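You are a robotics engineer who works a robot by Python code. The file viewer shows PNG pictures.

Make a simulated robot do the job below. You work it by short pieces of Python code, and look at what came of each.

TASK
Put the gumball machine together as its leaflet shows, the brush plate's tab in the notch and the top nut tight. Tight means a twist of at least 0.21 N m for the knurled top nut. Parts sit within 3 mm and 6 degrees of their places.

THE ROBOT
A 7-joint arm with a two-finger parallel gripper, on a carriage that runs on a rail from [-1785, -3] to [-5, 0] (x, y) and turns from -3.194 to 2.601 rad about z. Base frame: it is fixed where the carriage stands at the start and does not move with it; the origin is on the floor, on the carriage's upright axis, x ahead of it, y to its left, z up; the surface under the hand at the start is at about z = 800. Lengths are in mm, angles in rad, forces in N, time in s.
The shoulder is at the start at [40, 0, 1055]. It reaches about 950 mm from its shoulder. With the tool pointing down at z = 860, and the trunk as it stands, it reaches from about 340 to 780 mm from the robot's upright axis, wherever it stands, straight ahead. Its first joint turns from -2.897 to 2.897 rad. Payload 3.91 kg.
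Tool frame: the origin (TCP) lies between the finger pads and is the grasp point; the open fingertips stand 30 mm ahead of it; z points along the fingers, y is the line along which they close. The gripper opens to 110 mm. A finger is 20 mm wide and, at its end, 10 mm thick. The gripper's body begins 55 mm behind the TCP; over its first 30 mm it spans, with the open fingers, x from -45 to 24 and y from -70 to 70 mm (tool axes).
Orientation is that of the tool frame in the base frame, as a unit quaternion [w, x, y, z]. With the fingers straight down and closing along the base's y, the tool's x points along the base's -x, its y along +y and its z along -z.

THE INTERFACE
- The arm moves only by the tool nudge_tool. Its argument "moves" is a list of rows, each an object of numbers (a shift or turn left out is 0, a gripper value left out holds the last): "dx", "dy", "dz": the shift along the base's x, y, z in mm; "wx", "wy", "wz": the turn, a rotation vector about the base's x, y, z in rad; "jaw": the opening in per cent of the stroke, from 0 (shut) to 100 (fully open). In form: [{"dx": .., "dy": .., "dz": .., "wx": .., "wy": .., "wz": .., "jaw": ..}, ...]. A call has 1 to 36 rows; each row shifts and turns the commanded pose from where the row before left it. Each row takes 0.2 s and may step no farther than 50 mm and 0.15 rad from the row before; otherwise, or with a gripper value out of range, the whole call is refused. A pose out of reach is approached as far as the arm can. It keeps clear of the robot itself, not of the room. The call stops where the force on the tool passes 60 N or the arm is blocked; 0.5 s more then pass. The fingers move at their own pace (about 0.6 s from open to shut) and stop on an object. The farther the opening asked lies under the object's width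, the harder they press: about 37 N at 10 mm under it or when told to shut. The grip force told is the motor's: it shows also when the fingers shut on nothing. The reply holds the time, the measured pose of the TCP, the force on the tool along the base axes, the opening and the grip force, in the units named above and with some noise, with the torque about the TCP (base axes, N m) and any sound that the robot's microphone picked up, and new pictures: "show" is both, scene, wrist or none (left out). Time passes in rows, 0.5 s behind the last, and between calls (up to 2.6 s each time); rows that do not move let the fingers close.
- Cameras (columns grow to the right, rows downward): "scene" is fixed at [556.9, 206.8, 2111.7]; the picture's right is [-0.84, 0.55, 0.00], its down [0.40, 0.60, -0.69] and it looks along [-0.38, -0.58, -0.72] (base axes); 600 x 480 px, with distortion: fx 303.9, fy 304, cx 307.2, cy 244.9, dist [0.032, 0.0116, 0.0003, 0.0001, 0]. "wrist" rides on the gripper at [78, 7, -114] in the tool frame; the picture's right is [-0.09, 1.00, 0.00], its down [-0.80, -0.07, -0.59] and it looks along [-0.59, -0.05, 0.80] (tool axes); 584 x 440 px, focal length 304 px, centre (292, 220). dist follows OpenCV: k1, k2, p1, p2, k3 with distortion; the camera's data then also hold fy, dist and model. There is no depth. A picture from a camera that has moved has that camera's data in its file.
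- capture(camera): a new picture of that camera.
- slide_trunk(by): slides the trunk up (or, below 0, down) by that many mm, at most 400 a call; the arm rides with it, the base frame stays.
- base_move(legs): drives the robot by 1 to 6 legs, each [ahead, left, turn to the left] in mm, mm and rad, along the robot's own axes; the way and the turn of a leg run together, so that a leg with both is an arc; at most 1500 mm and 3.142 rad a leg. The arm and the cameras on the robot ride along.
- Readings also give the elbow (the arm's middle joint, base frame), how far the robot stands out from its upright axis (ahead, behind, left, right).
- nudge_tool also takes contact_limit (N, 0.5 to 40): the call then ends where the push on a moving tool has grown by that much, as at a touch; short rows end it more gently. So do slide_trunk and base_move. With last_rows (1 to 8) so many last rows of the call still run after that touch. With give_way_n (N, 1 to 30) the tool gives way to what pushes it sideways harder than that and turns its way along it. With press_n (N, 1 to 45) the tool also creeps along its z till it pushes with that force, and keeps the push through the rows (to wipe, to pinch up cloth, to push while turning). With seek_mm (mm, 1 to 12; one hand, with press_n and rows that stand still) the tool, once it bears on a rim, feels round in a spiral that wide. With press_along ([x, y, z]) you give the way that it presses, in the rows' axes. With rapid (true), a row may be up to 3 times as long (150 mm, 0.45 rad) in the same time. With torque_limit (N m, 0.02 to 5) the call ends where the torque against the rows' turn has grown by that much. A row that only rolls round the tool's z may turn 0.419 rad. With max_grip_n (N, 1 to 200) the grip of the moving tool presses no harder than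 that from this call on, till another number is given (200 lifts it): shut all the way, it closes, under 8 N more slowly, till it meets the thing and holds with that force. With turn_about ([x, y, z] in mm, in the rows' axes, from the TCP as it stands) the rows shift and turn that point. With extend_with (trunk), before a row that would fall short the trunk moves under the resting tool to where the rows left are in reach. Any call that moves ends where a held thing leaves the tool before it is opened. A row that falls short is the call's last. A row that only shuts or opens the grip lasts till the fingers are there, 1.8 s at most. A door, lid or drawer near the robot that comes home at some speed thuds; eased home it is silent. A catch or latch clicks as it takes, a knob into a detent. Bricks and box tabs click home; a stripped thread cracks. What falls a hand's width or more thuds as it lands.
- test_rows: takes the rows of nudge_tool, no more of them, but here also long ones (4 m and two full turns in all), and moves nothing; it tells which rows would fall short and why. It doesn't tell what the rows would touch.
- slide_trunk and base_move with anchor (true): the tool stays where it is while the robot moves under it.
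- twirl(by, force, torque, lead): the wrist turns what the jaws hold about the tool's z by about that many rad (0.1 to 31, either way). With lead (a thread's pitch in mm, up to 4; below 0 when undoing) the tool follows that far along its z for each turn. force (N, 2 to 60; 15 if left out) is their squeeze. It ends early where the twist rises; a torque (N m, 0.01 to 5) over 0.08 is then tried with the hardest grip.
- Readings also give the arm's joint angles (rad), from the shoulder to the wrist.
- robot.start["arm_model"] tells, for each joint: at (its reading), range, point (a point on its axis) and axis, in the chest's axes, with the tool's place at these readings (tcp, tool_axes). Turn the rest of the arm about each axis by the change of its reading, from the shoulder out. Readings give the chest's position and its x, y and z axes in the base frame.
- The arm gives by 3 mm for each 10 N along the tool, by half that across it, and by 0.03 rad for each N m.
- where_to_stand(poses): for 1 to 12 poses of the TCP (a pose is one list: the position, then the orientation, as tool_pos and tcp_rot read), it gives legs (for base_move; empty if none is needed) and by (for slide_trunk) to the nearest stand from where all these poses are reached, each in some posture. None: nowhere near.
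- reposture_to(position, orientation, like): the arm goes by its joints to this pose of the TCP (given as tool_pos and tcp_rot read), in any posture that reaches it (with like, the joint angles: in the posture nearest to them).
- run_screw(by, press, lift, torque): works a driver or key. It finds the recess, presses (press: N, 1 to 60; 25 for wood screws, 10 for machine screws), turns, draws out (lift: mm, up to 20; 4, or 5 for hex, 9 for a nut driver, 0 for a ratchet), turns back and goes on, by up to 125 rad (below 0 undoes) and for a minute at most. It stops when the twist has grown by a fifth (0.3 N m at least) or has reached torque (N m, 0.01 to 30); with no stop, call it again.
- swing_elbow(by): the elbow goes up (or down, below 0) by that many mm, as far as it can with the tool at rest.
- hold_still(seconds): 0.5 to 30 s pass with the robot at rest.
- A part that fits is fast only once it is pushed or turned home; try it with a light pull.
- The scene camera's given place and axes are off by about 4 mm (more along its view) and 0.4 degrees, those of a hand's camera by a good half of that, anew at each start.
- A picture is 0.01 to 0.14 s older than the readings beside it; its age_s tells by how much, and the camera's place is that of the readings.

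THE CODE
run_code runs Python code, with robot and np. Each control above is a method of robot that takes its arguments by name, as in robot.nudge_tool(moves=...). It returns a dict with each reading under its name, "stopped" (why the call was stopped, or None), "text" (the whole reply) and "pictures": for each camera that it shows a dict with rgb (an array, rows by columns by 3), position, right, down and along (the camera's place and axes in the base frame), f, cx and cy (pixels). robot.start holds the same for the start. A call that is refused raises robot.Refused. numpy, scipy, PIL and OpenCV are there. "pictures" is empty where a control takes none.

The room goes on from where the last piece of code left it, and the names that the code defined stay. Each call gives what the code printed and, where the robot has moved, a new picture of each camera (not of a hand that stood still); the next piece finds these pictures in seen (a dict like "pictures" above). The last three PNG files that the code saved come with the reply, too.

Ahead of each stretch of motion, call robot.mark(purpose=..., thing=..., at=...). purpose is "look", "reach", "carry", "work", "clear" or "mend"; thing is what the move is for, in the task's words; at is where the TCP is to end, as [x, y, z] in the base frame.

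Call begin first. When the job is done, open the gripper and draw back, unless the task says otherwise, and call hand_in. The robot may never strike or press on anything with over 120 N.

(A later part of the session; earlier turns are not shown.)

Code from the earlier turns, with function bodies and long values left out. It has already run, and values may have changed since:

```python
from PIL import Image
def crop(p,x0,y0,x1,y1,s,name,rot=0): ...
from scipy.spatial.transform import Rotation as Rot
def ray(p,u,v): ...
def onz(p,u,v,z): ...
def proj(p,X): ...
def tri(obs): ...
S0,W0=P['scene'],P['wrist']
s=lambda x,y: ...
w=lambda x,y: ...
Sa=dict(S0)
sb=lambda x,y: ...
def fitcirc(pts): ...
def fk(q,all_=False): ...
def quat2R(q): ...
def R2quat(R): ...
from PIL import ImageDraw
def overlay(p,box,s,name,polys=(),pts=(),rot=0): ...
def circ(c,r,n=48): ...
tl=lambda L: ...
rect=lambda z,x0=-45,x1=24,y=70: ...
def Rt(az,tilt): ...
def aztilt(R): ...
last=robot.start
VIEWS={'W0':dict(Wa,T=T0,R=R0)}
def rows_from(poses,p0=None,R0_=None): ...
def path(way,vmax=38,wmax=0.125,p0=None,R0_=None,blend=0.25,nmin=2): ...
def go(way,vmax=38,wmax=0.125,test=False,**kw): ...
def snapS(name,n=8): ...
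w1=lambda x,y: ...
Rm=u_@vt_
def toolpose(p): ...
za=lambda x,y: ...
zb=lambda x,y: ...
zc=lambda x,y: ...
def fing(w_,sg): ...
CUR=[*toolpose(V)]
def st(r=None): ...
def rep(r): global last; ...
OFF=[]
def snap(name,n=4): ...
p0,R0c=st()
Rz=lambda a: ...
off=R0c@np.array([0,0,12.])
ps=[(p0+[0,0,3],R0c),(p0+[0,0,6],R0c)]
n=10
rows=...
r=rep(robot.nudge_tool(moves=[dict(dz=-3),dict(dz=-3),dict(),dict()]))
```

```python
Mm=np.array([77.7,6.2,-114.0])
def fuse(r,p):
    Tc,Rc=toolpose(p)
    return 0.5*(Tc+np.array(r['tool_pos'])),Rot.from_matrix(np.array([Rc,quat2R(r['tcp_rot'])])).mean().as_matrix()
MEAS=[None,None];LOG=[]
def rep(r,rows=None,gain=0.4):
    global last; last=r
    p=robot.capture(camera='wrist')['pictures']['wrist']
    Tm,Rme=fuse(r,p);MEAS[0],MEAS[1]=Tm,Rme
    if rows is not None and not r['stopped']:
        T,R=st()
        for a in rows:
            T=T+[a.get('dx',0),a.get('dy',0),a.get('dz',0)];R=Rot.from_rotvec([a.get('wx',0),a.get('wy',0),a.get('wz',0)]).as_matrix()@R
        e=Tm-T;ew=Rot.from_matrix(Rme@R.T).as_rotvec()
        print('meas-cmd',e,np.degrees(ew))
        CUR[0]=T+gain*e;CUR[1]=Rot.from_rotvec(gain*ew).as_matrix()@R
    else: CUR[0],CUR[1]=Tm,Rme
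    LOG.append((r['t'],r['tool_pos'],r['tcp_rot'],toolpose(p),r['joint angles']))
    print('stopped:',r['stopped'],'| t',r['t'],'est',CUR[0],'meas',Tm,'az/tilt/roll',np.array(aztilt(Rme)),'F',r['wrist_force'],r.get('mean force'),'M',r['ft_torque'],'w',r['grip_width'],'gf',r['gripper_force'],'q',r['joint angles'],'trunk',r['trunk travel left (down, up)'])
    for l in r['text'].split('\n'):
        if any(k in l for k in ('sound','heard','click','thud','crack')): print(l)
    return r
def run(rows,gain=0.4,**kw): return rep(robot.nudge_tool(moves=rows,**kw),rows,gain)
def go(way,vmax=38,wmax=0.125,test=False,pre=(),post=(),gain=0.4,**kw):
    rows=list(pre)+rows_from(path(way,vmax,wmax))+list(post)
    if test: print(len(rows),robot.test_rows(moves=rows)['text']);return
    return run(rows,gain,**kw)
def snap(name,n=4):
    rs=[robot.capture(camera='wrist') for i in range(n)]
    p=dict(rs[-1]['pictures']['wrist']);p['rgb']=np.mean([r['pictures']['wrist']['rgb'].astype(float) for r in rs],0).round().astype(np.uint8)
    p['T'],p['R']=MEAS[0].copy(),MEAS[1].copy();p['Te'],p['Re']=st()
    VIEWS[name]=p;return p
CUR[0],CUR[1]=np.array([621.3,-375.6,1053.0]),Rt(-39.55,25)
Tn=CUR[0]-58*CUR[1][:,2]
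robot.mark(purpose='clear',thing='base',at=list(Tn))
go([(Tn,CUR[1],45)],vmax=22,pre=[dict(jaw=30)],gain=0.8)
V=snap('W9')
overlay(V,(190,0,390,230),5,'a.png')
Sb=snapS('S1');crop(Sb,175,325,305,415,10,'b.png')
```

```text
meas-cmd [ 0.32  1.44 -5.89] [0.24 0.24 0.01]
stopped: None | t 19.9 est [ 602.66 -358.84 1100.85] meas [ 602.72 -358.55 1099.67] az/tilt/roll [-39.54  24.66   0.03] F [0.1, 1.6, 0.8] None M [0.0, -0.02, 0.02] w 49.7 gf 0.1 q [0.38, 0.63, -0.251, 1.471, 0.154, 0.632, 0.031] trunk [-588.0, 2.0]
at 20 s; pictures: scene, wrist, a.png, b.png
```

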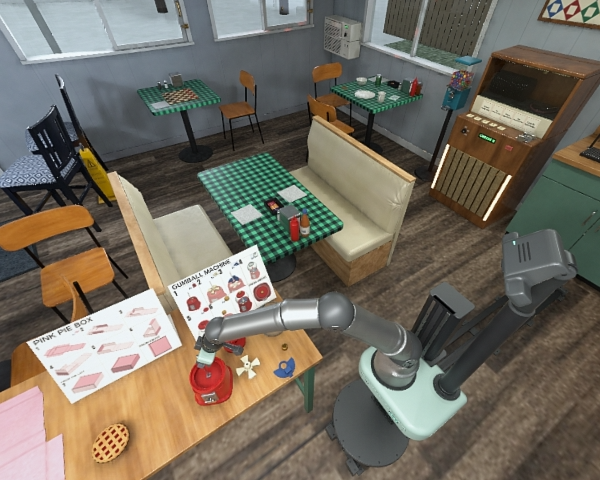

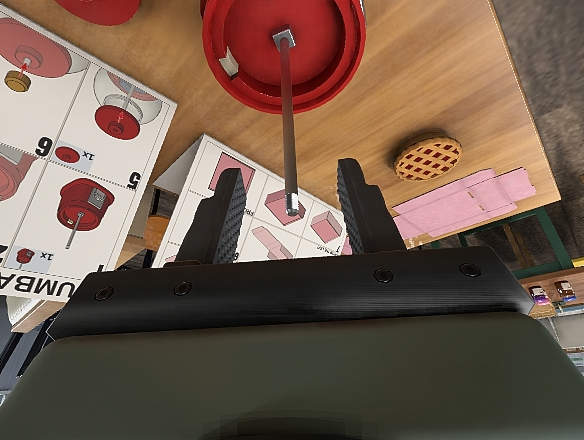

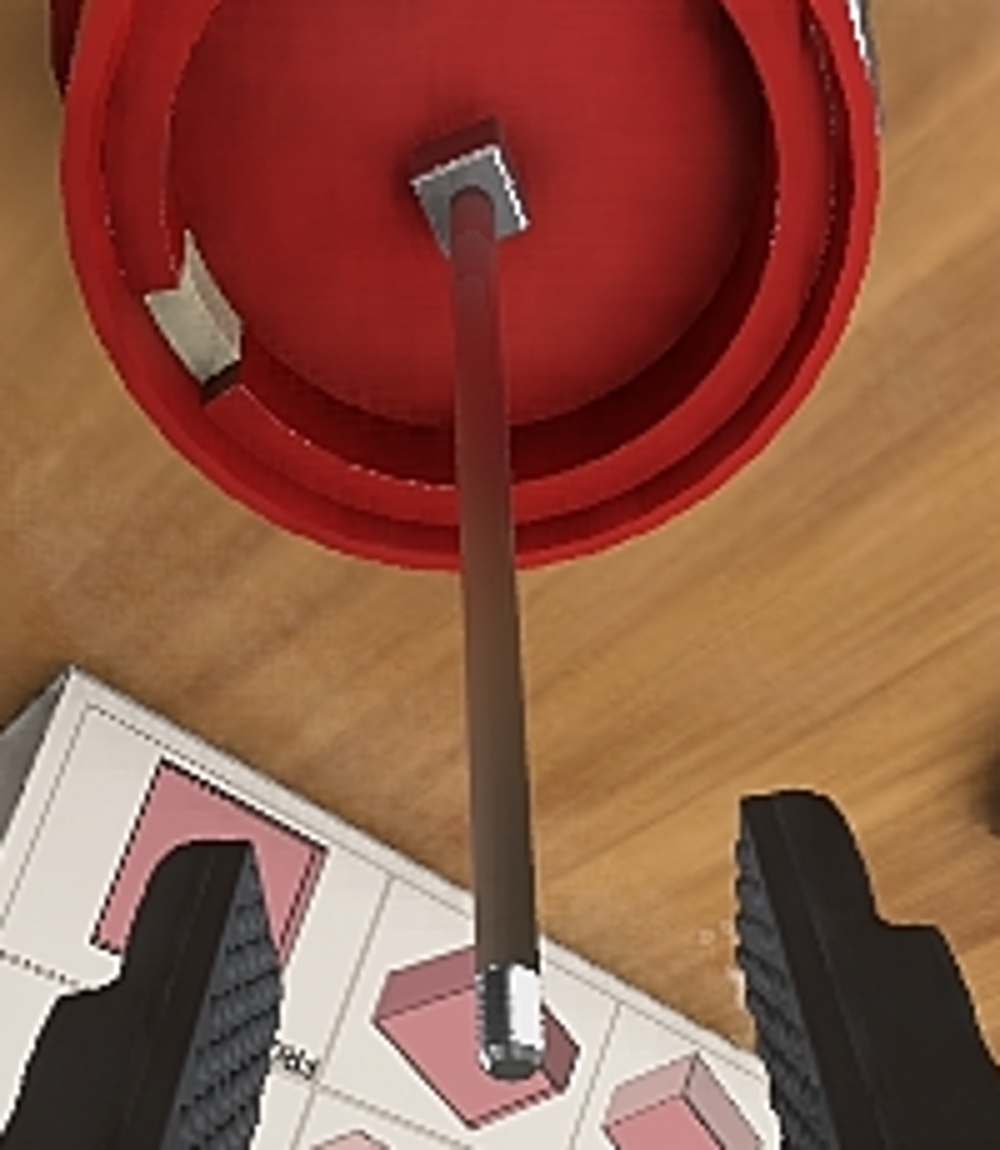

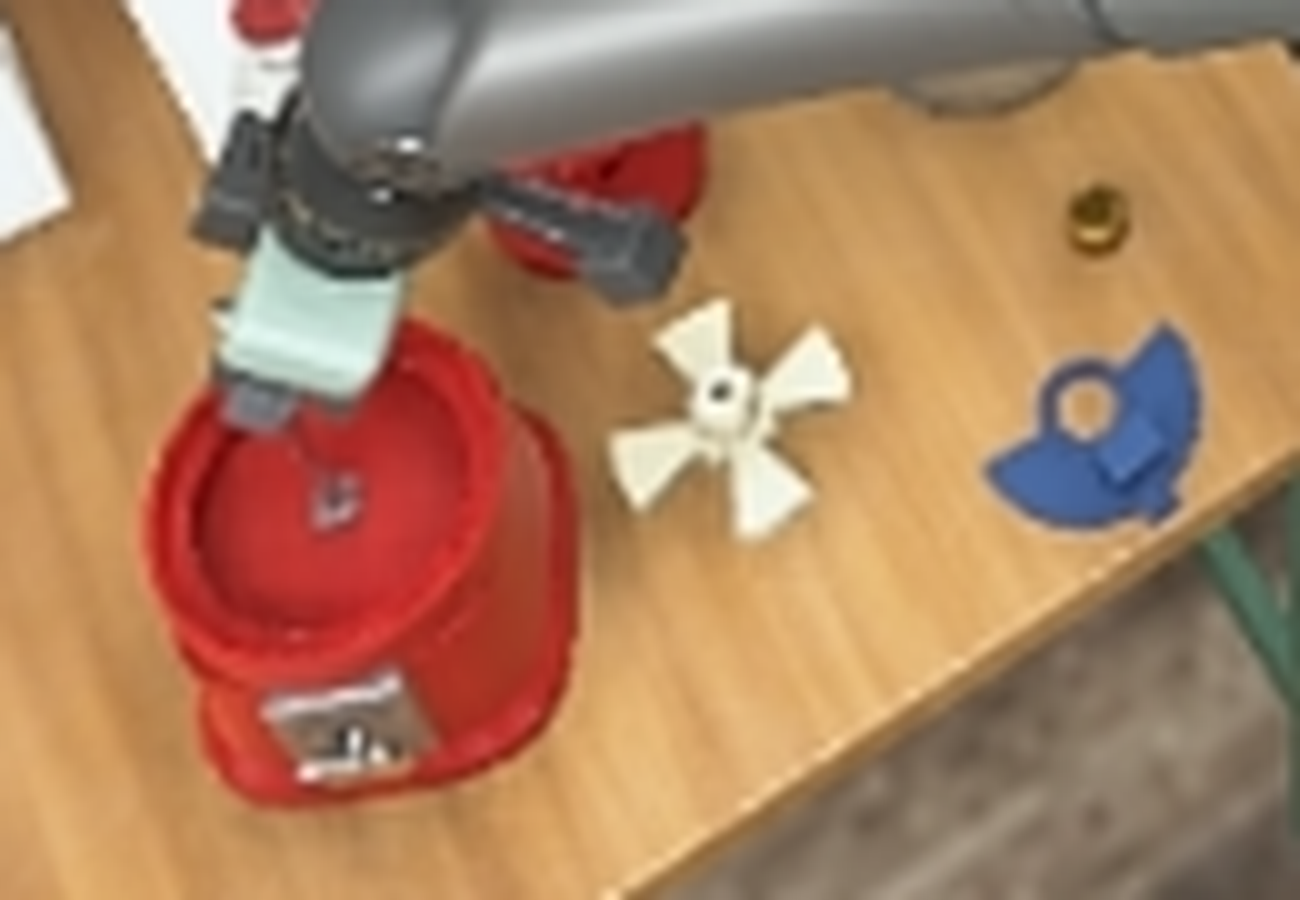

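```python
def sheet(items,name,s=14,half=14,cols=4):
    n=len(items);W=int(2*half*s);im=Image.new('RGB',(W*min(cols,n),W*((n+cols-1)//cols)))
    for i,(k,u,v) in enumerate(items):
        c=Image.fromarray(VIEWS[k]['rgb']).crop((u-half,v-half,u+half,v+half)).resize((W,W),Image.BICUBIC)
        d=ImageDraw.Draw(c);d.text((3,3),f'{k} {u-half},{v-half}',fill='yellow')
        im.paste(c,((i%cols)*W,(i//cols)*W))
    im.save(name)
sheet([('W2',288,26),('W3',282,38),('W9',284,40),('W2',297,197),('W9',292,208),('W3',291,248)],'a.png',s=12,half=16,cols=3)
T0,R0=MEAS
overlay(Sb,(185,315,255,380),14,'b.png',polys=[(rect(-55),'yellow'),(rect(-85),'red'),(circ([0,0,-135],45)@R0.T+T0,'cyan'),(tl([[0,0,30],[0,0,-205]]),'white'),(tl([[-60,0,-90],[-60,0,-150]]),'lime')],pts=[(tl([78,7,-114]),'magenta')])
```

```text
at 20 s; pictures: a.png, b.png
```

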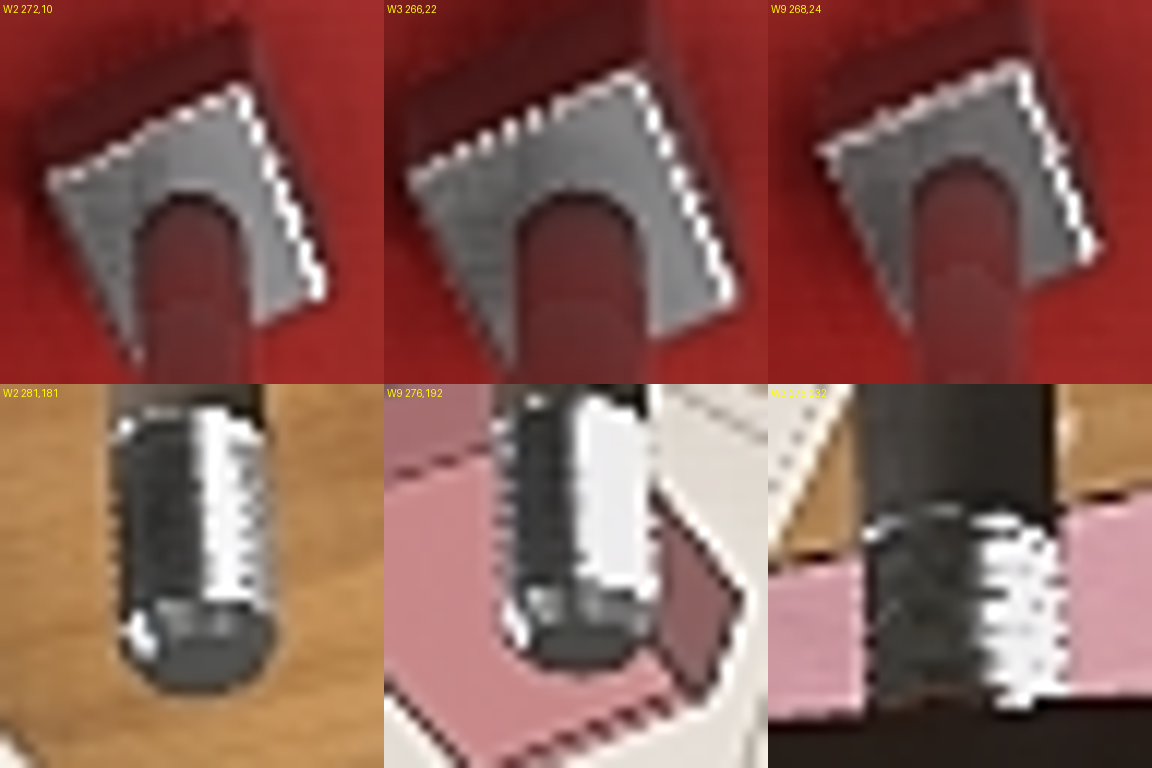

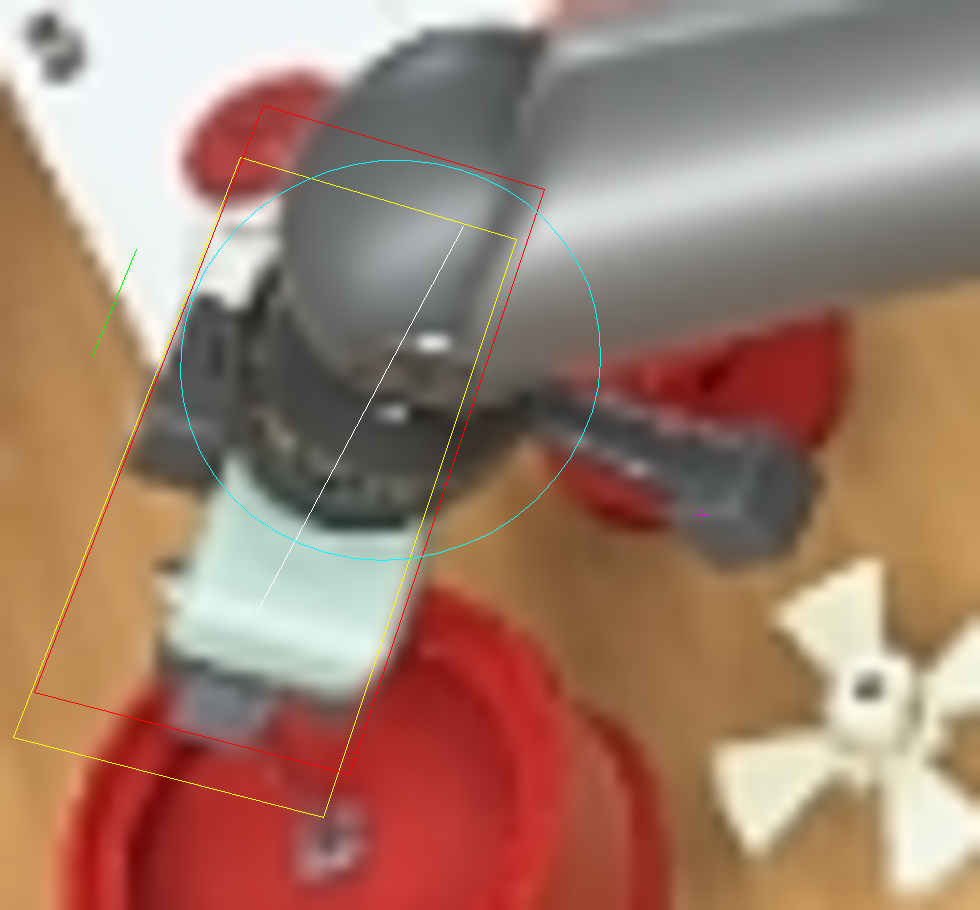

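```python
from scipy.optimize import least_squares
def mkcam(T,R,dm=np.zeros(6),rgb=None):
    C=R@Rot.from_rotvec(dm[3:]).as_matrix()@Rm
    return dict(position=T+R@(Mm+dm[:3]),right=C[:,0],down=C[:,1],along=C[:,2],f=304.2,cx=292.0,cy=220.0,rgb=rgb)
def mkscene(ds,rgb=None):
    C=Rot.from_rotvec(ds[3:]).as_matrix()@np.c_[S0['right'],S0['down'],S0['along']]
    p=dict(S0);p.update(position=S0['position']+ds[:3],right=C[:,0],down=C[:,1],along=C[:,2]);p['rgb']=rgb;return p
# fused poses of early views
early={'W0':([235.0,-376.2,1103.5],Rt(-0.11,0)),'W1':([520,-385.4,1138.5],Rt(-18.09,5.92)),'W2':([618.9,-413.9,1101.8],Rt(-18,25)),'W3':([638.3,-416.1,1055.0],Rt(-17.85,24.7))}
for k,(T,R) in early.items():
    Tc,Rc=toolpose(VIEWS[k]);VIEWS[k]['T']=0.5*(Tc+T);VIEWS[k]['R']=Rot.from_matrix(np.array([Rc,R])).mean().as_matrix()
px=lambda ox,oy,s,x,y:(ox+x/s-0.5,oy+y/s-0.5)
OBS=[]  # (view, name, u, v, sigma)
def ob(view,o,s,sig=0.4,**kw):
    for n,(x,y) in kw.items(): OBS.append((view,n,*px(o[0],o[1],s,x,y),sig))
ob('W1',(245,120),10,a0=(500,475),b0=(612,435),c0=(657,523))
ob('W2',(272,10),12,a0=(45,180),b0=(243,83),c0=(328,298));ob('W2',(281,181),12,top0=(198,276))
ob('W3',(266,22),12,a0=(21,178),b0=(256,65),c0=(354,305))
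ob('W9',(268,24),12,a1=(49,150),b1=(257,58),c1=(332,257));ob('W9',(276,192),12,top1=(196,261))
ob('S',(175,325),10,top0=(137,248),sq0=(258,441),sq1=(336,500),lid=(581,138),hub=(720,391),ring=(1087,406))
ob('W0',(265,105),7,hub=(303,943),v1=(237,1025),v2=(367,1020),v3=(115,942),ring=(626,346));ob('W0',(125,70),5.5,lid=(554,967))
ob('W1',(140,0),6,hub=(878,10),v1=(883,283),v2=(1037,220),v3=(697,188),lid=(269,359))
ob('S',(175,325),10,sig=0.6,v1=(612,435),v2=(640,512),v3=(657,338))
# fingertip corners in the tool frame
FO=[((9.3,-55,30),(184.3,172.8)),((-9.3,-55,30),(193.8,200.8)),((9.3,55,30),(395.9,154.2)),((-9.3,55,30),(392.2,186.6))]
FREE={'lid':[485,-512,830],'hub':[482,-372.5,831],'v1':[528,-391,807],'v2':[530,-357,807],'v3':[497,-420,808],'ring':[352,-296,799]}
def BA(verbose=True):
    vs=sorted({o[0] for o in OBS if o[0]!='S'});fn=list(FREE)
    x0=np.r_[np.zeros(12),[643.4,-420.4,0,625.5,-378,-22,7.6,913,1084],np.ravel([FREE[n] for n in fn]),np.zeros(6*len(vs))]
    def unpack(x):
        dm,ds,b=x[:6],x[6:12],x[12:21];pts={n:x[21+3*i:24+3*i] for i,n in enumerate(fn)};o=21+3*len(fn)
        for j in (0,1):
            c=np.array([b[3*j],b[3*j+1],b[7]]);R=Rz(b[3*j+2]);h=b[6]
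            pts[f'sq{j}']=c;pts[f'top{j}']=np.array([c[0],c[1],b[8]])
            for n,d in (('a',(-h,-h,0)),('b',(-h,h,0)),('c',(h,h,0)),('d',(h,-h,0))): pts[f'{n}{j}']=c+R@d
        cams={'S':mkscene(ds,Sa['rgb'])}
        for i,k in enumerate(vs):
            e=x[o+6*i:o+6*i+6];T=VIEWS[k]['T']+e[:3];R=Rot.from_rotvec(e[3:]).as_matrix()@VIEWS[k]['R']
            cams[k]=mkcam(T,R,dm,VIEWS[k]['rgb']);cams[k]['T']=T;cams[k]['R']=R
        return dm,ds,b,pts,cams,x[o:].reshape(-1,6)
    def res(x):
        dm,ds,b,pts,cams,e=unpack(x)
        r=[(proj(cams[k],pts[n])[0]-[u,v])/sg for k,n,u,v,sg in OBS]
        ct=mkcam(np.zeros(3),np.eye(3),dm)
        r+=[(proj(ct,X)[0]-uv)/0.8 for X,uv in FO]
        r+=[dm/[2,2,2,.004,.004,.004],ds/[4,4,5,.007,.007,.007],(e/[.55,.55,.55,.002,.002,.002]).ravel()]
        return np.concatenate(r)
    sol=least_squares(res,x0,x_scale='jac');out=unpack(sol.x)
    sd=np.sqrt(np.diag(np.linalg.inv(sol.jac.T@sol.jac)))
    if verbose:
        print('chi2',2*sol.cost,len(sol.fun)-len(x0));print('dm',out[0][:3],np.degrees(out[0][3:]),sd[:3]);print('ds',out[1][:3],np.degrees(out[1][3:]));print('base',out[2],sd[12:21])
        for i,n in enumerate(fn): print(n,out[3][n],sd[21+3*i:24+3*i])
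        bad=[(o[:2],sol.fun[2*i:2*i+2]) for i,o in enumerate(OBS) if np.abs(sol.fun[2*i:2*i+2]).max()>2.2];print('bad',bad)
    return out
DM,DS,BB,PTS,CAMS,EE=BA();print(EE[:,:3])
```

```text
chi2 20.010399322794996 49
dm [1.68 1.69 0.1 ] [-0.14 -0.18  0.16] [0.54 0.42 0.6 ]
ds [ 0.9  -0.02  2.34] [ 0.15 -0.09  0.02]
base [ 647.06 -420.24    0.21  629.37 -381.91  -22.03    7.65  908.03 1080.25] [1.59 0.74 0.66 1.33 1.26 1.11 0.11 2.58 1.05]
lid [ 487.09 -511.65  827.64] [1.03 1.09 2.39]
hub [ 482.57 -370.95  832.28] [0.98 0.71 2.28]
v1 [ 528.96 -390.31  808.54] [1.13 0.78 2.7 ]
v2 [ 531.36 -356.24  807.19] [1.14 0.76 2.71]
v3 [ 497.6  -418.36  809.23] [1.06 0.82 2.54]
ring [ 352.96 -293.72  798.98] [1.53 1.01 3.51]
bad []
[[ 0.05 -0.11  0.07]
 [ 0.47 -0.2   0.29]
 [-0.39  0.18 -0.31]
 [-0.19  0.1  -0.07]
 [ 0.04  0.03 -0.01]]
at 20 s; pictures: none, as the robot has not moved
```

```python
Rw=Rt(-19.6,40);Gw=np.array([482.5,-371.3,824.5]);Tw=Gw-24*Rw[:,2]
robot.mark(purpose='reach',thing='dispensing wheel',at=list(Tw))
way=[([455,-358,985],Rt(-22,29),50)]
go(way+[(Tw-60*Rw[:,2],Rw),(Tw,Rw)],test=True)
go(way,vmax=36)
V=snap('W10')
c=mkcam(V['T'],V['R'],DM,V['rgb'])
overlay(c,(150,0,400,260),4.5,'a.png',pts=[(PTS[n],'lime') for n in ('hub','v1','v2','v3','lid','a1','b1','c1')])
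```

```text
11 every row is in reach
meas-cmd [2.29 1.19 0.29] [-0.03 -0.14 -0.42]
stopped: None | t 21.8 est [ 455.91 -357.53  985.12] meas [ 457.29 -356.81  985.29] az/tilt/roll [-22.42  29.14   0.03] F [-0.3, -0.1, -1.0] None M [0.02, 0.0, -0.01] w 54.7 gf 0.1 q [1.047, 0.572, 0.326, 2.026, 0.264, 0.101, -0.675] trunk [-588.0, 2.0]
at 22 s; pictures: scene, wrist, a.png
```

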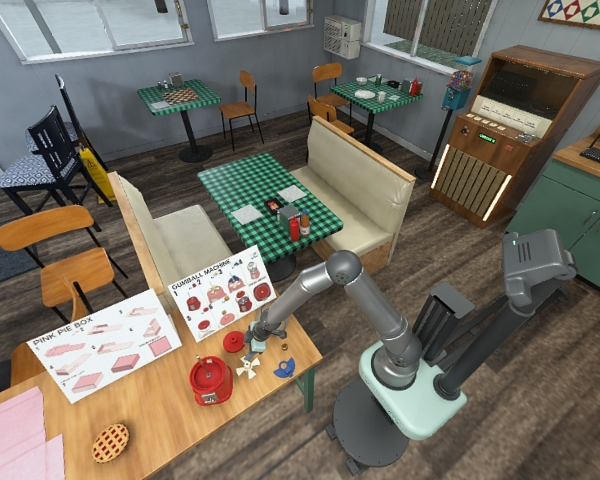

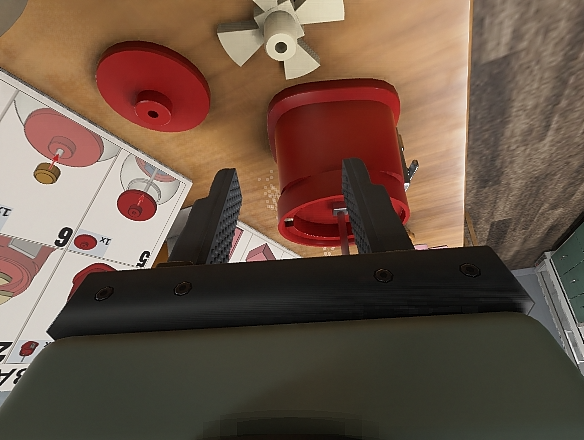

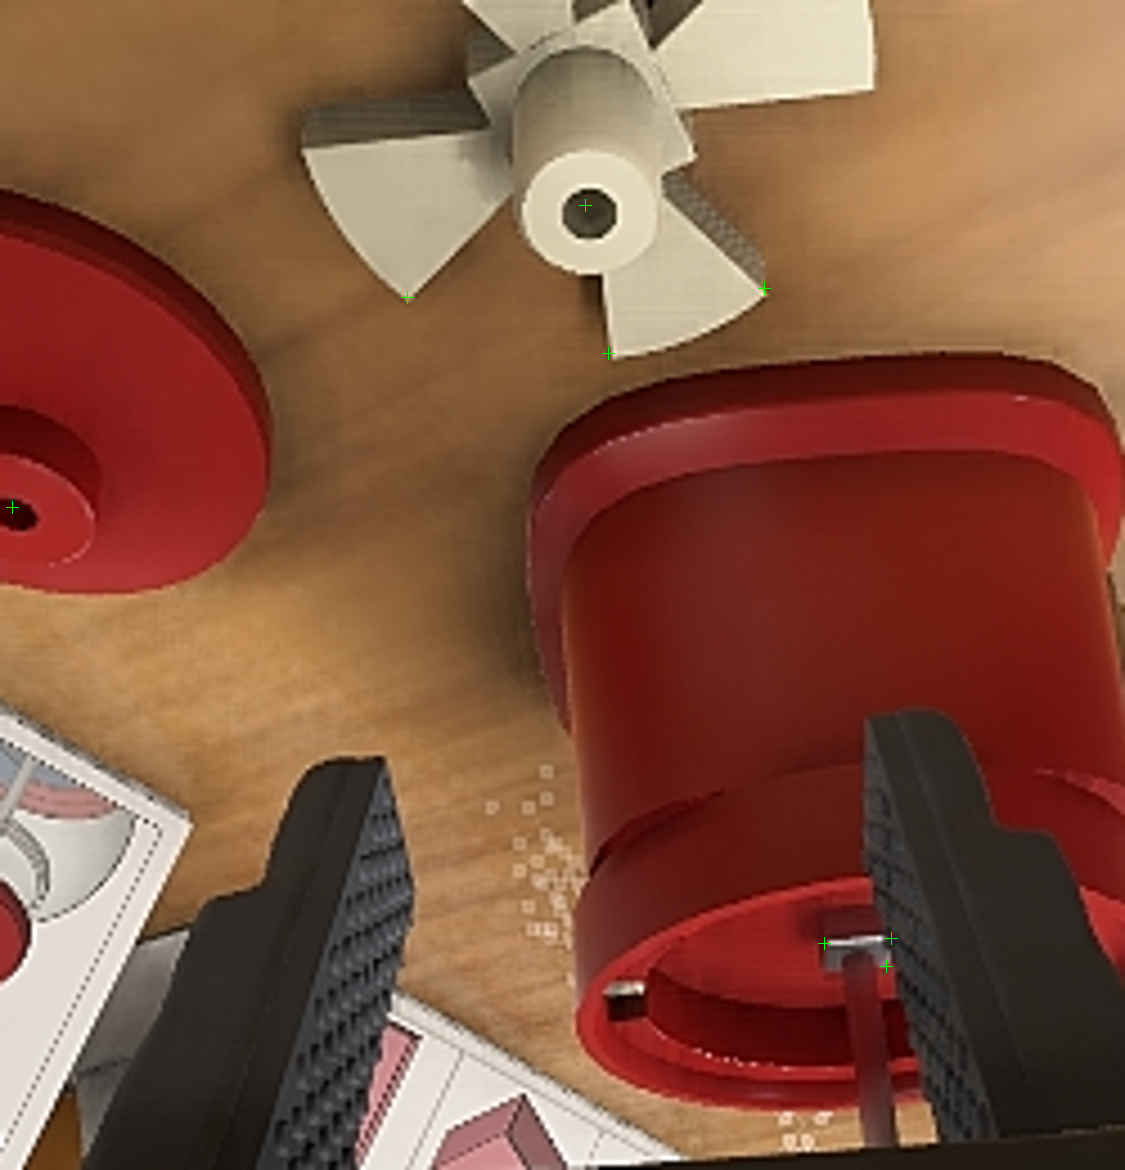

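```python
crop(V,210,0,350,85,9,'a.png')
sheet([('W10',153,114),('W10',341,212),('W10',289,222)],'b.png',s=12,half=16,cols=3)
```

```text
at 22 s; pictures: a.png, b.png
```

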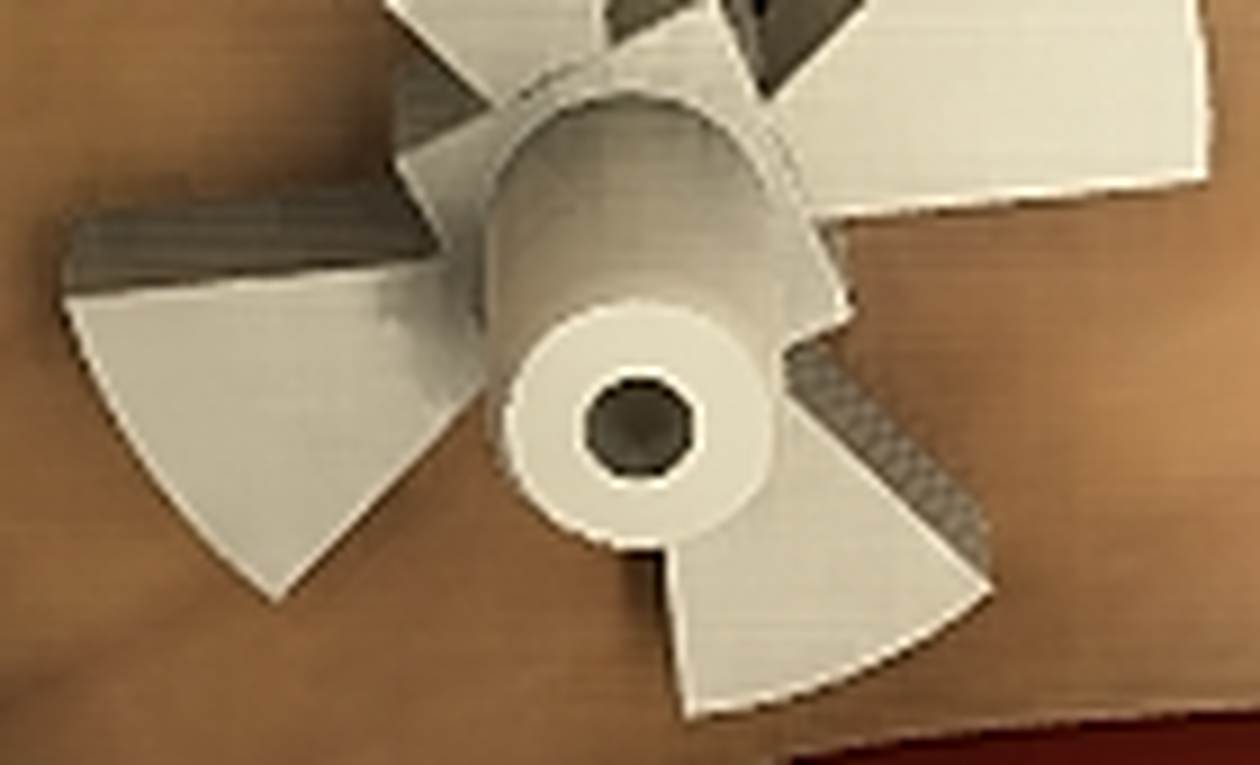

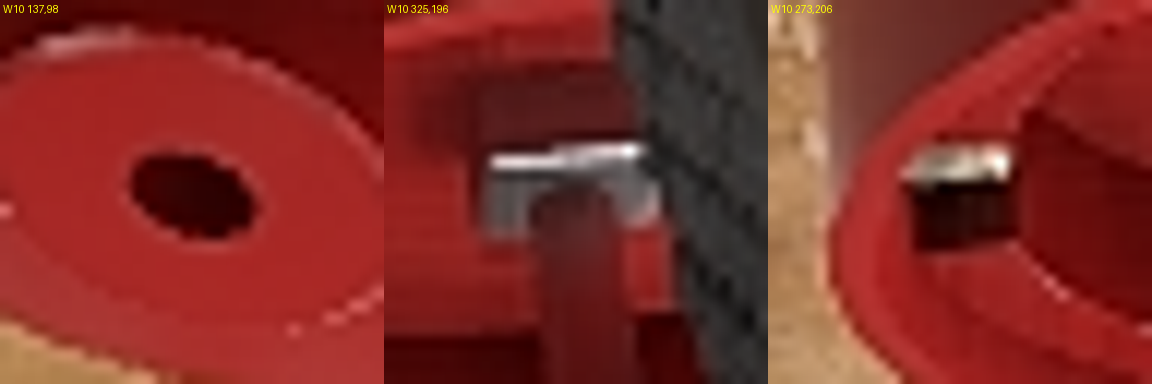

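```python
ob('W10',(210,0),9,hub=(639,427),v1=(688,717),v2=(994,589),v3=(277,602),v4=(65,300),v5=(1208,178))
ob('W0',(265,105),7,v4=(104,835),v5=(492,930))
ob('W10',(137,98),12,lid=(193,196));ob('W10',(325,196),12,a1=(100,165),d1=(97,240),c1=(280,222))
FREE.update(v4=[464,-418,808],v5=[502,-325,808])
DM,DS,BB,PTS,CAMS,EE=BA();print(EE[:,:3])
c=CAMS['W10'];zz=lambda x,y:(c,*px(210,0,9,x,y))
zh=PTS['hub'][2];zv=np.mean([PTS[f'v{i}'][2] for i in range(1,6)])
print('hub',fitcirc([onz(*zz(*q),zh) for q in [(639,298),(775,425),(639,551),(503,425)]]),'bore',fitcirc([onz(*zz(*q),zh) for q in [(639,377),(694,427),(639,478),(584,427)]]))
vv=np.array([onz(*zz(*q),zv) for q in [(688,717),(994,589),(277,602),(65,300),(1208,178)]]);cc=fitcirc(vv);print(cc,zv,np.degrees(np.arctan2(vv[:,1]-cc[0][1],vv[:,0]-cc[0][0])))
print('vane bottom',[onz(*zz(72,220),z) for z in (794,796,798,800)],vv[3])
print('sq',[onz(*zz(*q),zv) for q in [(395,160),(852,315)]],'hub foot',[onz(*zz(632,92),z) for z in (807,810,813)])
```

```text
chi2 30.050416775721278 67
dm [1.9  1.71 0.12] [-0.14 -0.26  0.17] [0.47 0.4  0.59]
ds [1.07 0.17 2.2 ] [ 0.12 -0.05  0.08]
base [ 647.22 -420.31    0.19  629.36 -381.8   -21.11    7.69  908.1  1080.19] [0.74 0.51 0.66 0.93 0.64 0.93 0.08 1.09 0.6 ]
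lid [ 486.9  -510.97  829.9 ] [0.87 0.93 1.42]
hub [ 482.6  -370.73  834.36] [0.88 0.59 1.33]
v1 [ 529.01 -389.85  810.21] [1.01 0.66 1.54]
v2 [ 531.11 -356.23  809.36] [1.04 0.62 1.54]
v3 [ 497.47 -418.26  810.55] [0.94 0.72 1.5 ]
ring [ 353.05 -293.78  800.72] [1.48 0.93 3.04]
v4 [ 463.48 -416.54  810.88] [1.29 1.01 2.18]
v5 [ 499.14 -324.33  814.33] [2.61 0.63 3.86]
bad []
[[ 0.18 -0.03  0.21]
 [ 0.43 -0.14  0.33]
 [-0.1  -0.29 -0.2 ]
 [-0.38  0.18 -0.3 ]
 [-0.14  0.09 -0.02]
 [-0.01  0.17 -0.06]]
hub (array([ 482.99, -370.82]), np.float64(11.29), 0.0) bore (array([ 482.83, -370.76]), np.float64(4.54), 0.03)
(array([ 482.44, -370.6 ]), np.float64(49.66), 0.04) 811.0658115222187 [ -22.14   17.25  -72.96 -112.62   67.7 ]
vane bottom [array([ 466.38, -419.31,  794.  ]), array([ 465.42, -418.37,  796.  ]), array([ 464.45, -417.44,  798.  ]), array([ 463.48, -416.51,  800.  ])] [ 463.35 -416.41  811.07]
sq [array([ 467.  , -384.57,  811.07]), array([ 497.66, -356.49,  811.07])] hub foot [array([ 473.87, -365.54,  807.  ]), array([ 472.25, -364.74,  810.  ]), array([ 470.63, -363.95,  813.  ])]
at 22 s; pictures: none, as the robot has not moved
```

```python
Rw=Rt(-20,40);Gw=np.array([482.7,-370.7,827]);Tw=Gw-24*Rw[:,2]
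go([(Tw-55*Rw[:,2]+[0,0,8],Rw,40),(Tw-20*Rw[:,2],Rw),(Tw,Rw)],vmax=26)
V=snap('W11')
c=mkcam(V['T'],V['R'],DM,V['rgb'])
overlay(c,(170,110,420,270),5,'a.png',pts=[(PTS[n],'lime') for n in ('hub','v1','v2','v3','v4')],polys=[(circ([482.7,-370.7,834.4],11.3),'lime'),(circ([482.7,-370.7,811],49.7),'lime')])
print(Tw)
```

```text
meas-cmd [0.58 1.04 0.55] [ 0.   0.1 -0. ]
stopped: None | t 23.8 est [ 468.44 -365.01  845.6 ] meas [ 468.79 -364.39  845.93] az/tilt/roll [-20.    39.91  -0.03] F [0.2, 0.0, 0.2] None M [0.0, -0.02, 0.01] w 44.0 gf 0.1 q [1.276, 1.025, 0.552, 2.0, 0.037, -0.361, -0.789] trunk [-588.0, 2.0]
[ 468.2  -365.42  845.39]
at 24 s; pictures: scene, wrist, a.png
```

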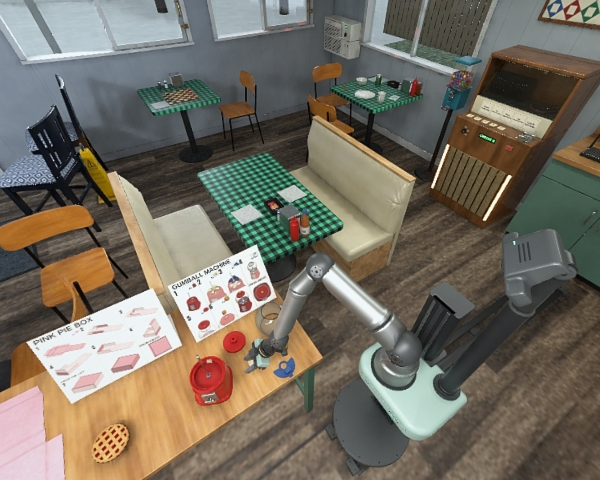

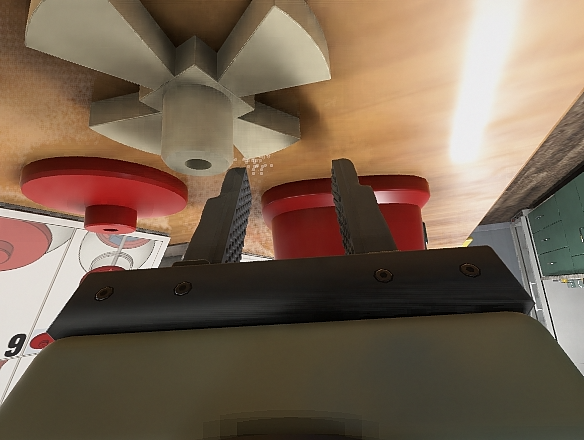

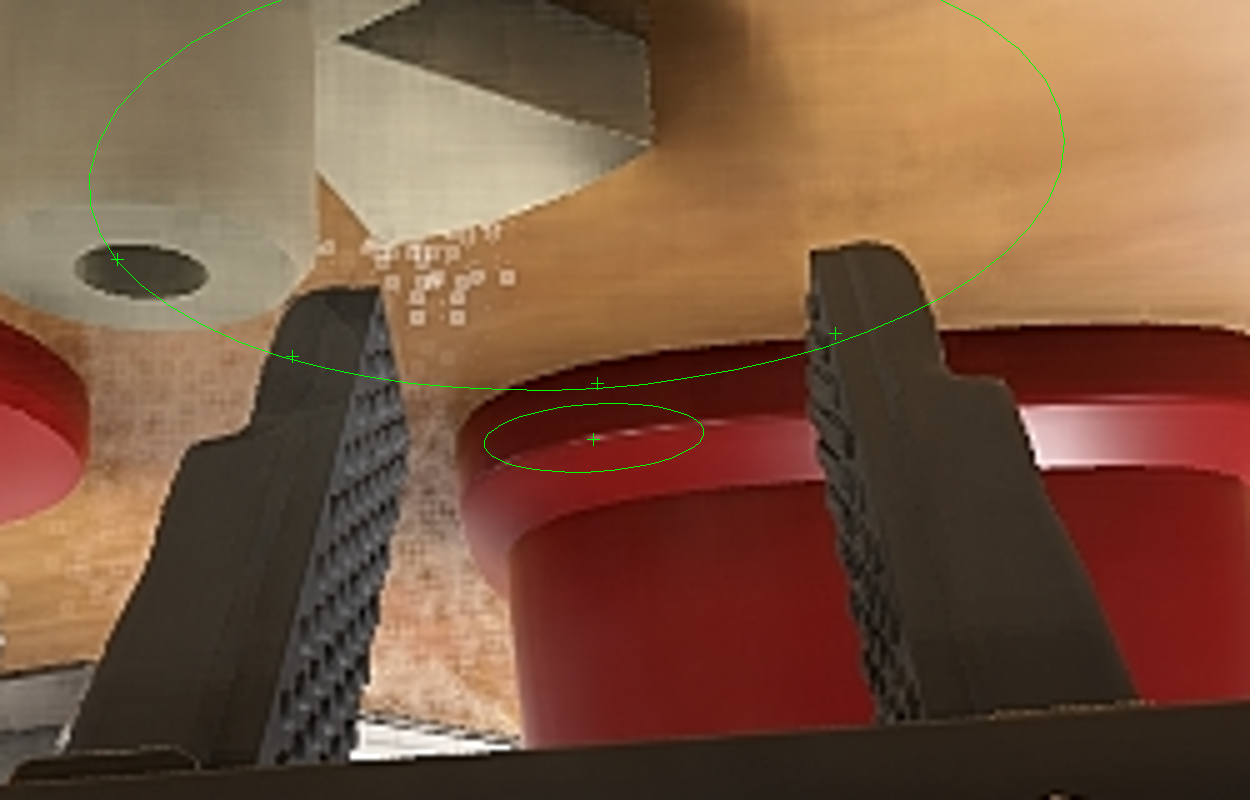

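```python
print(last['text'])
Sb=snapS('S2');crop(Sb,205,300,315,400,10,'b.png')
crop(V,0,0,350,240,3.6,'a.png')
print('hub now',onz(c,198,164,834.4))
```

```text
t: 23.8
tool_pos: [468.7, -364.9, 845.8]
tcp_rot: [0.336, 0.163, 0.926, -0.059]
wrist_force: [0.2, 0.0, 0.2]
ft_torque: [0.0, -0.02, 0.01]
grip_width: 44.0
gripper_force: 0.1
joint angles: [1.276, 1.025, 0.552, 2.0, 0.037, -0.361, -0.789]
elbow: [157.2, -318.5, 1312.7]
joints allow a turn about the tool's z of: [5.585, -4.712]
trunk travel left (down, up): [-588.0, 2.0]
robot x, y, heading: [3.9, 1.1, -0.001]
stands out: [505.0, 1995.0, 220.0, 411.0]
chest position: [0.4, -0.3, 1142.5]
chest axes: [[1.0, 0.0, -0.0001], [0.0, 1.0, 0.0], [0.0001, 0.0, 1.0]]
hub now [ 427.25 -381.78  834.4 ]
at 24 s; pictures: b.png, a.png
```

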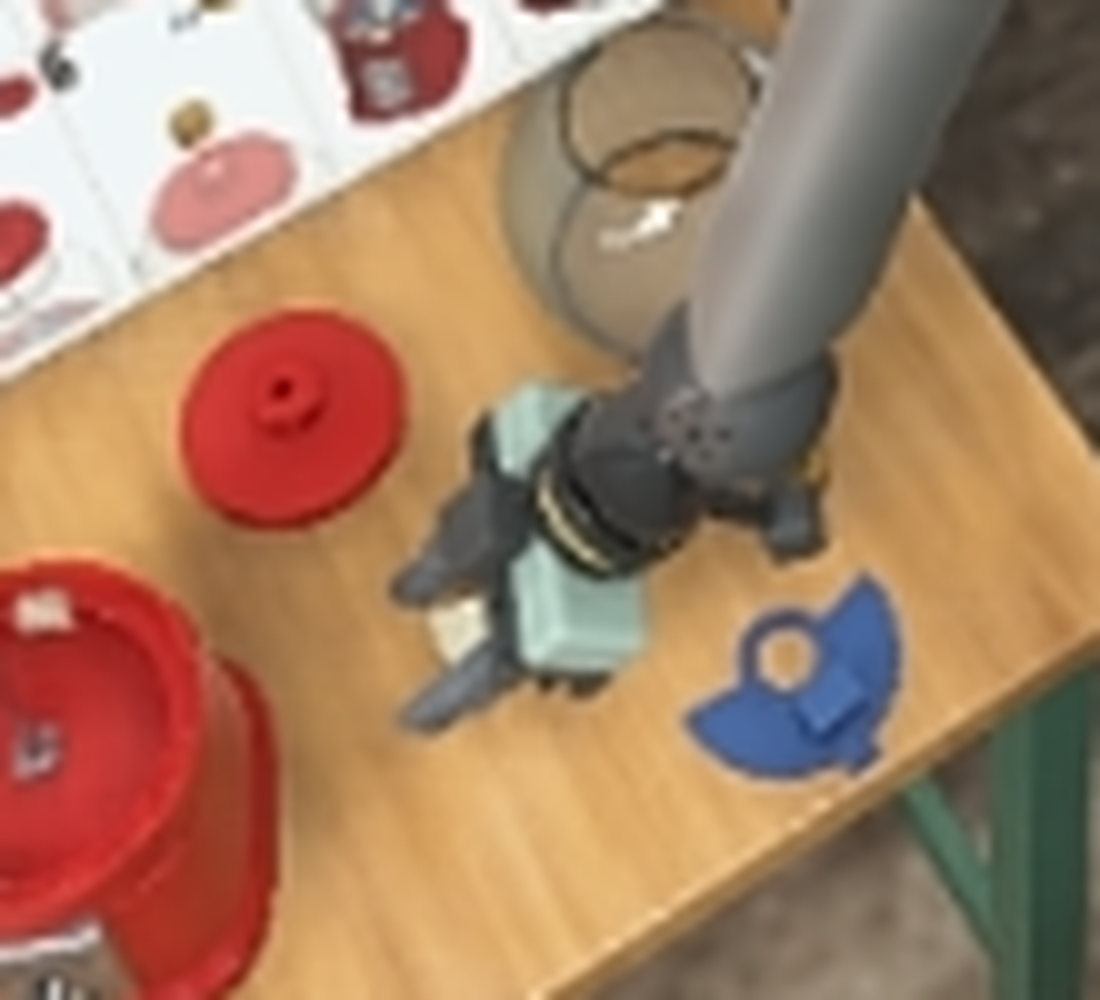

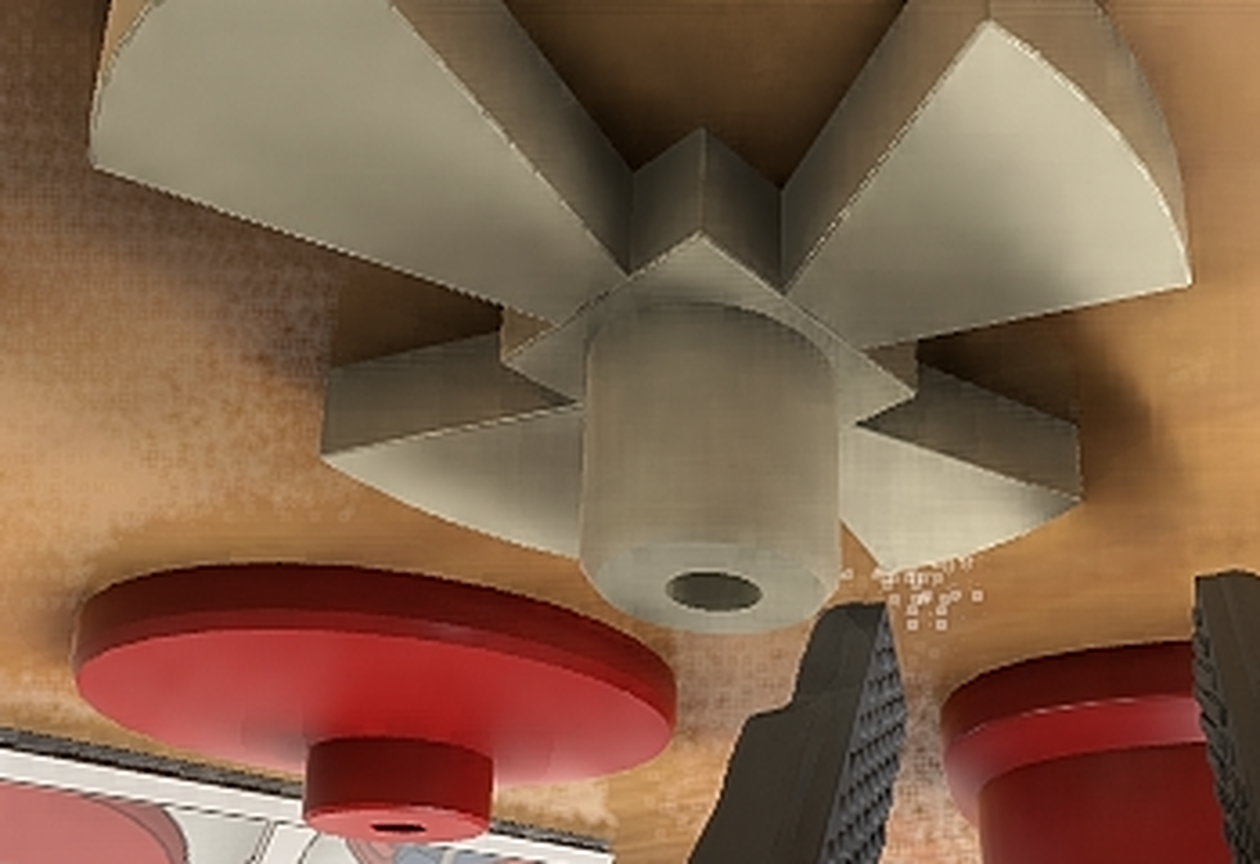

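```python
zz=lambda x,y:(c,*px(0,0,3.6,x,y))
vv=np.array([onz(*zz(*q),811) for q in [(90,163),(990,20),(1192,283),(1082,497),(885,573),(322,457)]]);cc=fitcirc(vv)
ang=np.degrees(np.arctan2(vv[:,1]-cc[0][1],vv[:,0]-cc[0][0]));print(cc,ang,ang%90)
print('hub',[onz(*zz(714,591),z) for z in (833,834.4,836)])
print('sq',np.array([onz(*zz(*q),811) for q in [(700,235),(503,362),(915,395)]]),onz(*zz(703,128),800))
print('lid knob',[onz(*zz(398,828),z) for z in (828,830,832)])
cs=mkscene(DS,Sa['rgb']);cw=CAMS['W0']
wq=lambda x,y:(cw,*px(125,70,5.5,x,y))
for z in (922,926,930): print(z,'globe top outer',fitcirc([onz(*wq(*q),z) for q in [(310,335),(590,610),(420,753),(115,510),(180,385),(500,410),(545,705),(150,635)]]))
print('globe foot',fitcirc([onz(*wq(*q),803) for q in [(450,78),(728,350),(530,548),(240,290),(310,130),(640,150),(680,480),(340,470)]]))
# sphere from its outline
D=np.array([ray(*wq(*q))[1] for q in [(400,38),(786,430),(440,763),(45,380),(150,150),(680,165),(700,650)]])
a=np.linalg.lstsq(D,np.ones(len(D)),rcond=None)[0];cosal=1/np.linalg.norm(a);a*=cosal
o=cw['position']
for t in (385,395,405): print(o+a*t,t*np.sqrt(1-cosal**2))
sq_=lambda x,y:(cs,*px(205,300,10,x,y))
for z in (922,926,930): print(z,'scene top',fitcirc([onz(*sq_(*q),z) for q in [(660,20),(560,115),(660,197),(590,172),(585,50),(730,170),(755,60)]]))
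```

```text
(array([ 425.66, -380.47]), np.float64(49.64), 0.38) [-151.99  117.88   78.6    29.07  -12.07 -101.03] [28.01 27.88 78.6  29.07 77.93 78.97]
hub [array([ 429.38, -383.71,  833.  ]), array([ 426.99, -381.64,  834.4 ]), array([ 424.27, -379.28,  836.  ])]
sq [[ 409.1  -368.25  811.  ]
 [ 413.58 -397.29  811.  ]
 [ 438.38 -364.1   811.  ]] [ 408.96 -368.01  800.  ]
lid knob [array([ 495.79, -523.36,  828.  ]), array([ 490.25, -515.53,  830.  ]), array([ 484.7 , -507.69,  832.  ])]
922 globe top outer (array([ 300.73, -492.45]), np.float64(45.91), 0.87)
926 globe top outer (array([ 298.76, -490.77]), np.float64(45.29), 0.86)
930 globe top outer (array([ 296.8 , -489.08]), np.float64(44.66), 0.84)
globe foot (array([ 297.71, -489.54]), np.float64(60.27), 0.69)
[ 290.94 -483.86  875.54] 74.07388467252878
[ 294.45 -486.86  866.68] 75.99788167701006
[ 297.97 -489.87  857.81] 77.92187868149132
922 scene top (array([ 294.94, -491.52]), np.float64(45.86), 0.86)
926 scene top (array([ 295.83, -489.18]), np.float64(45.71), 0.86)
930 scene top (array([ 296.71, -486.83]), np.float64(45.56), 0.85)
at 24 s; pictures: none, as the robot has not moved
```

```python
def boxpts(x0,x1,y0,y1,z0,z1,d=5):
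    g=np.stack(np.meshgrid(*[np.linspace(a,b,max(2,int((b-a)/d)+1)) for a,b in ((x0,x1),(y0,y1),(z0,z1))],indexing='ij'),-1).reshape(-1,3)
    return g[(np.isclose(g[:,0],x0)|np.isclose(g[:,0],x1)|np.isclose(g[:,1],y0)|np.isclose(g[:,1],y1)|np.isclose(g[:,2],z0)|np.isclose(g[:,2],z1))]
BODY=np.vstack([boxpts(-24,24,-70,70,-85,-55),boxpts(-45,-24,-35,35,-125,-55),boxpts(-25,25,-65,65,-120,-85),boxpts(-38,38,-38,38,-240,-120),boxpts(38,102,-18,30,-145,-100)])
def handpts(w_):
    F=[boxpts(-10,10,w_/2,w_/2+10,10,30,2.5),boxpts(-11,11,w_/2,w_/2+17,-20,10),boxpts(-12,12,w_/2,w_/2+25,-55,-20)]
    F=np.vstack(F);return np.vstack([F,F*[1,-1,1]])
def dcyl(X,c,r,z0,z1):
    dr=np.linalg.norm(X[:,:2]-c,axis=1)-r;dz=np.maximum(z0-X[:,2],X[:,2]-z1)
    return np.where((dr<0)&(dz<0),np.maximum(dr,dz),np.hypot(np.maximum(dr,0),np.maximum(dz,0)))
ROD=np.array([629.4,-381.8])
OBST={'globe':lambda X:np.minimum(np.maximum(np.linalg.norm(X-[298,-490,858],axis=1)-78,X[:,2]-927),dcyl(X,[298,-490],46,900,927)),
 'hub':lambda X:np.minimum(dcyl(X,[425.8,-380.5],11.5,800,835),dcyl(X,[425.8,-380.5],50,800,811)),
 'plate':lambda X:dcyl(X,[353,-294],58,800,824),'nut':lambda X:dcyl(X,[308,-362],14,800,820),'lid':lambda X:dcyl(X,[487,-511],51,800,831),
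 'base':lambda X:np.minimum(dcyl(X,ROD,66,800,927),dcyl(X,ROD,90,800,900)),'rod':lambda X:dcyl(X,ROD,4,900,1081),'table':lambda X:X[:,2]-800}
def clear(poses,w_,names=None):
    H=np.vstack([BODY,handpts(w_)]);out={}
    for n in (names or OBST):
        ds=[OBST[n](ps[0]+H@ps[1].T).min() for ps in poses];out[n]=(round(float(min(ds)),1),int(np.argmin(ds)))
    print(out)
T,R=st()
Rw=Rt(-36,40);Gw=np.array([425.8,-380.5,827]);Tw=Gw-24*Rw[:,2]
way=[(T-38*R[:,2]+[0,0,8],Rt(-24,40),44),(Tw-48*Rw[:,2]+[0,0,4],Rw),(Tw-30*Rw[:,2],Rw)]
ps=path(way,vmax=22);clear(ps,48);clear([(Tw,Rw)],48)
go(way+[(Tw,Rw)],test=True)
```

```text
{'globe': (33.4, 6), 'hub': (13.0, 0), 'plate': (31.6, 6), 'nut': (49.9, 0), 'lid': (56.2, 0), 'base': (44.8, 0), 'rod': (145.3, 0), 'table': (24.0, 0)}
{'globe': (20.5, 0), 'hub': (5.0, 0), 'plate': (30.7, 0), 'nut': (56.9, 0), 'lid': (69.1, 0), 'base': (85.7, 0), 'rod': (185.9, 0), 'table': (16.0, 0)}
6 every row is in reach
at 24 s; pictures: scene, wrist
```

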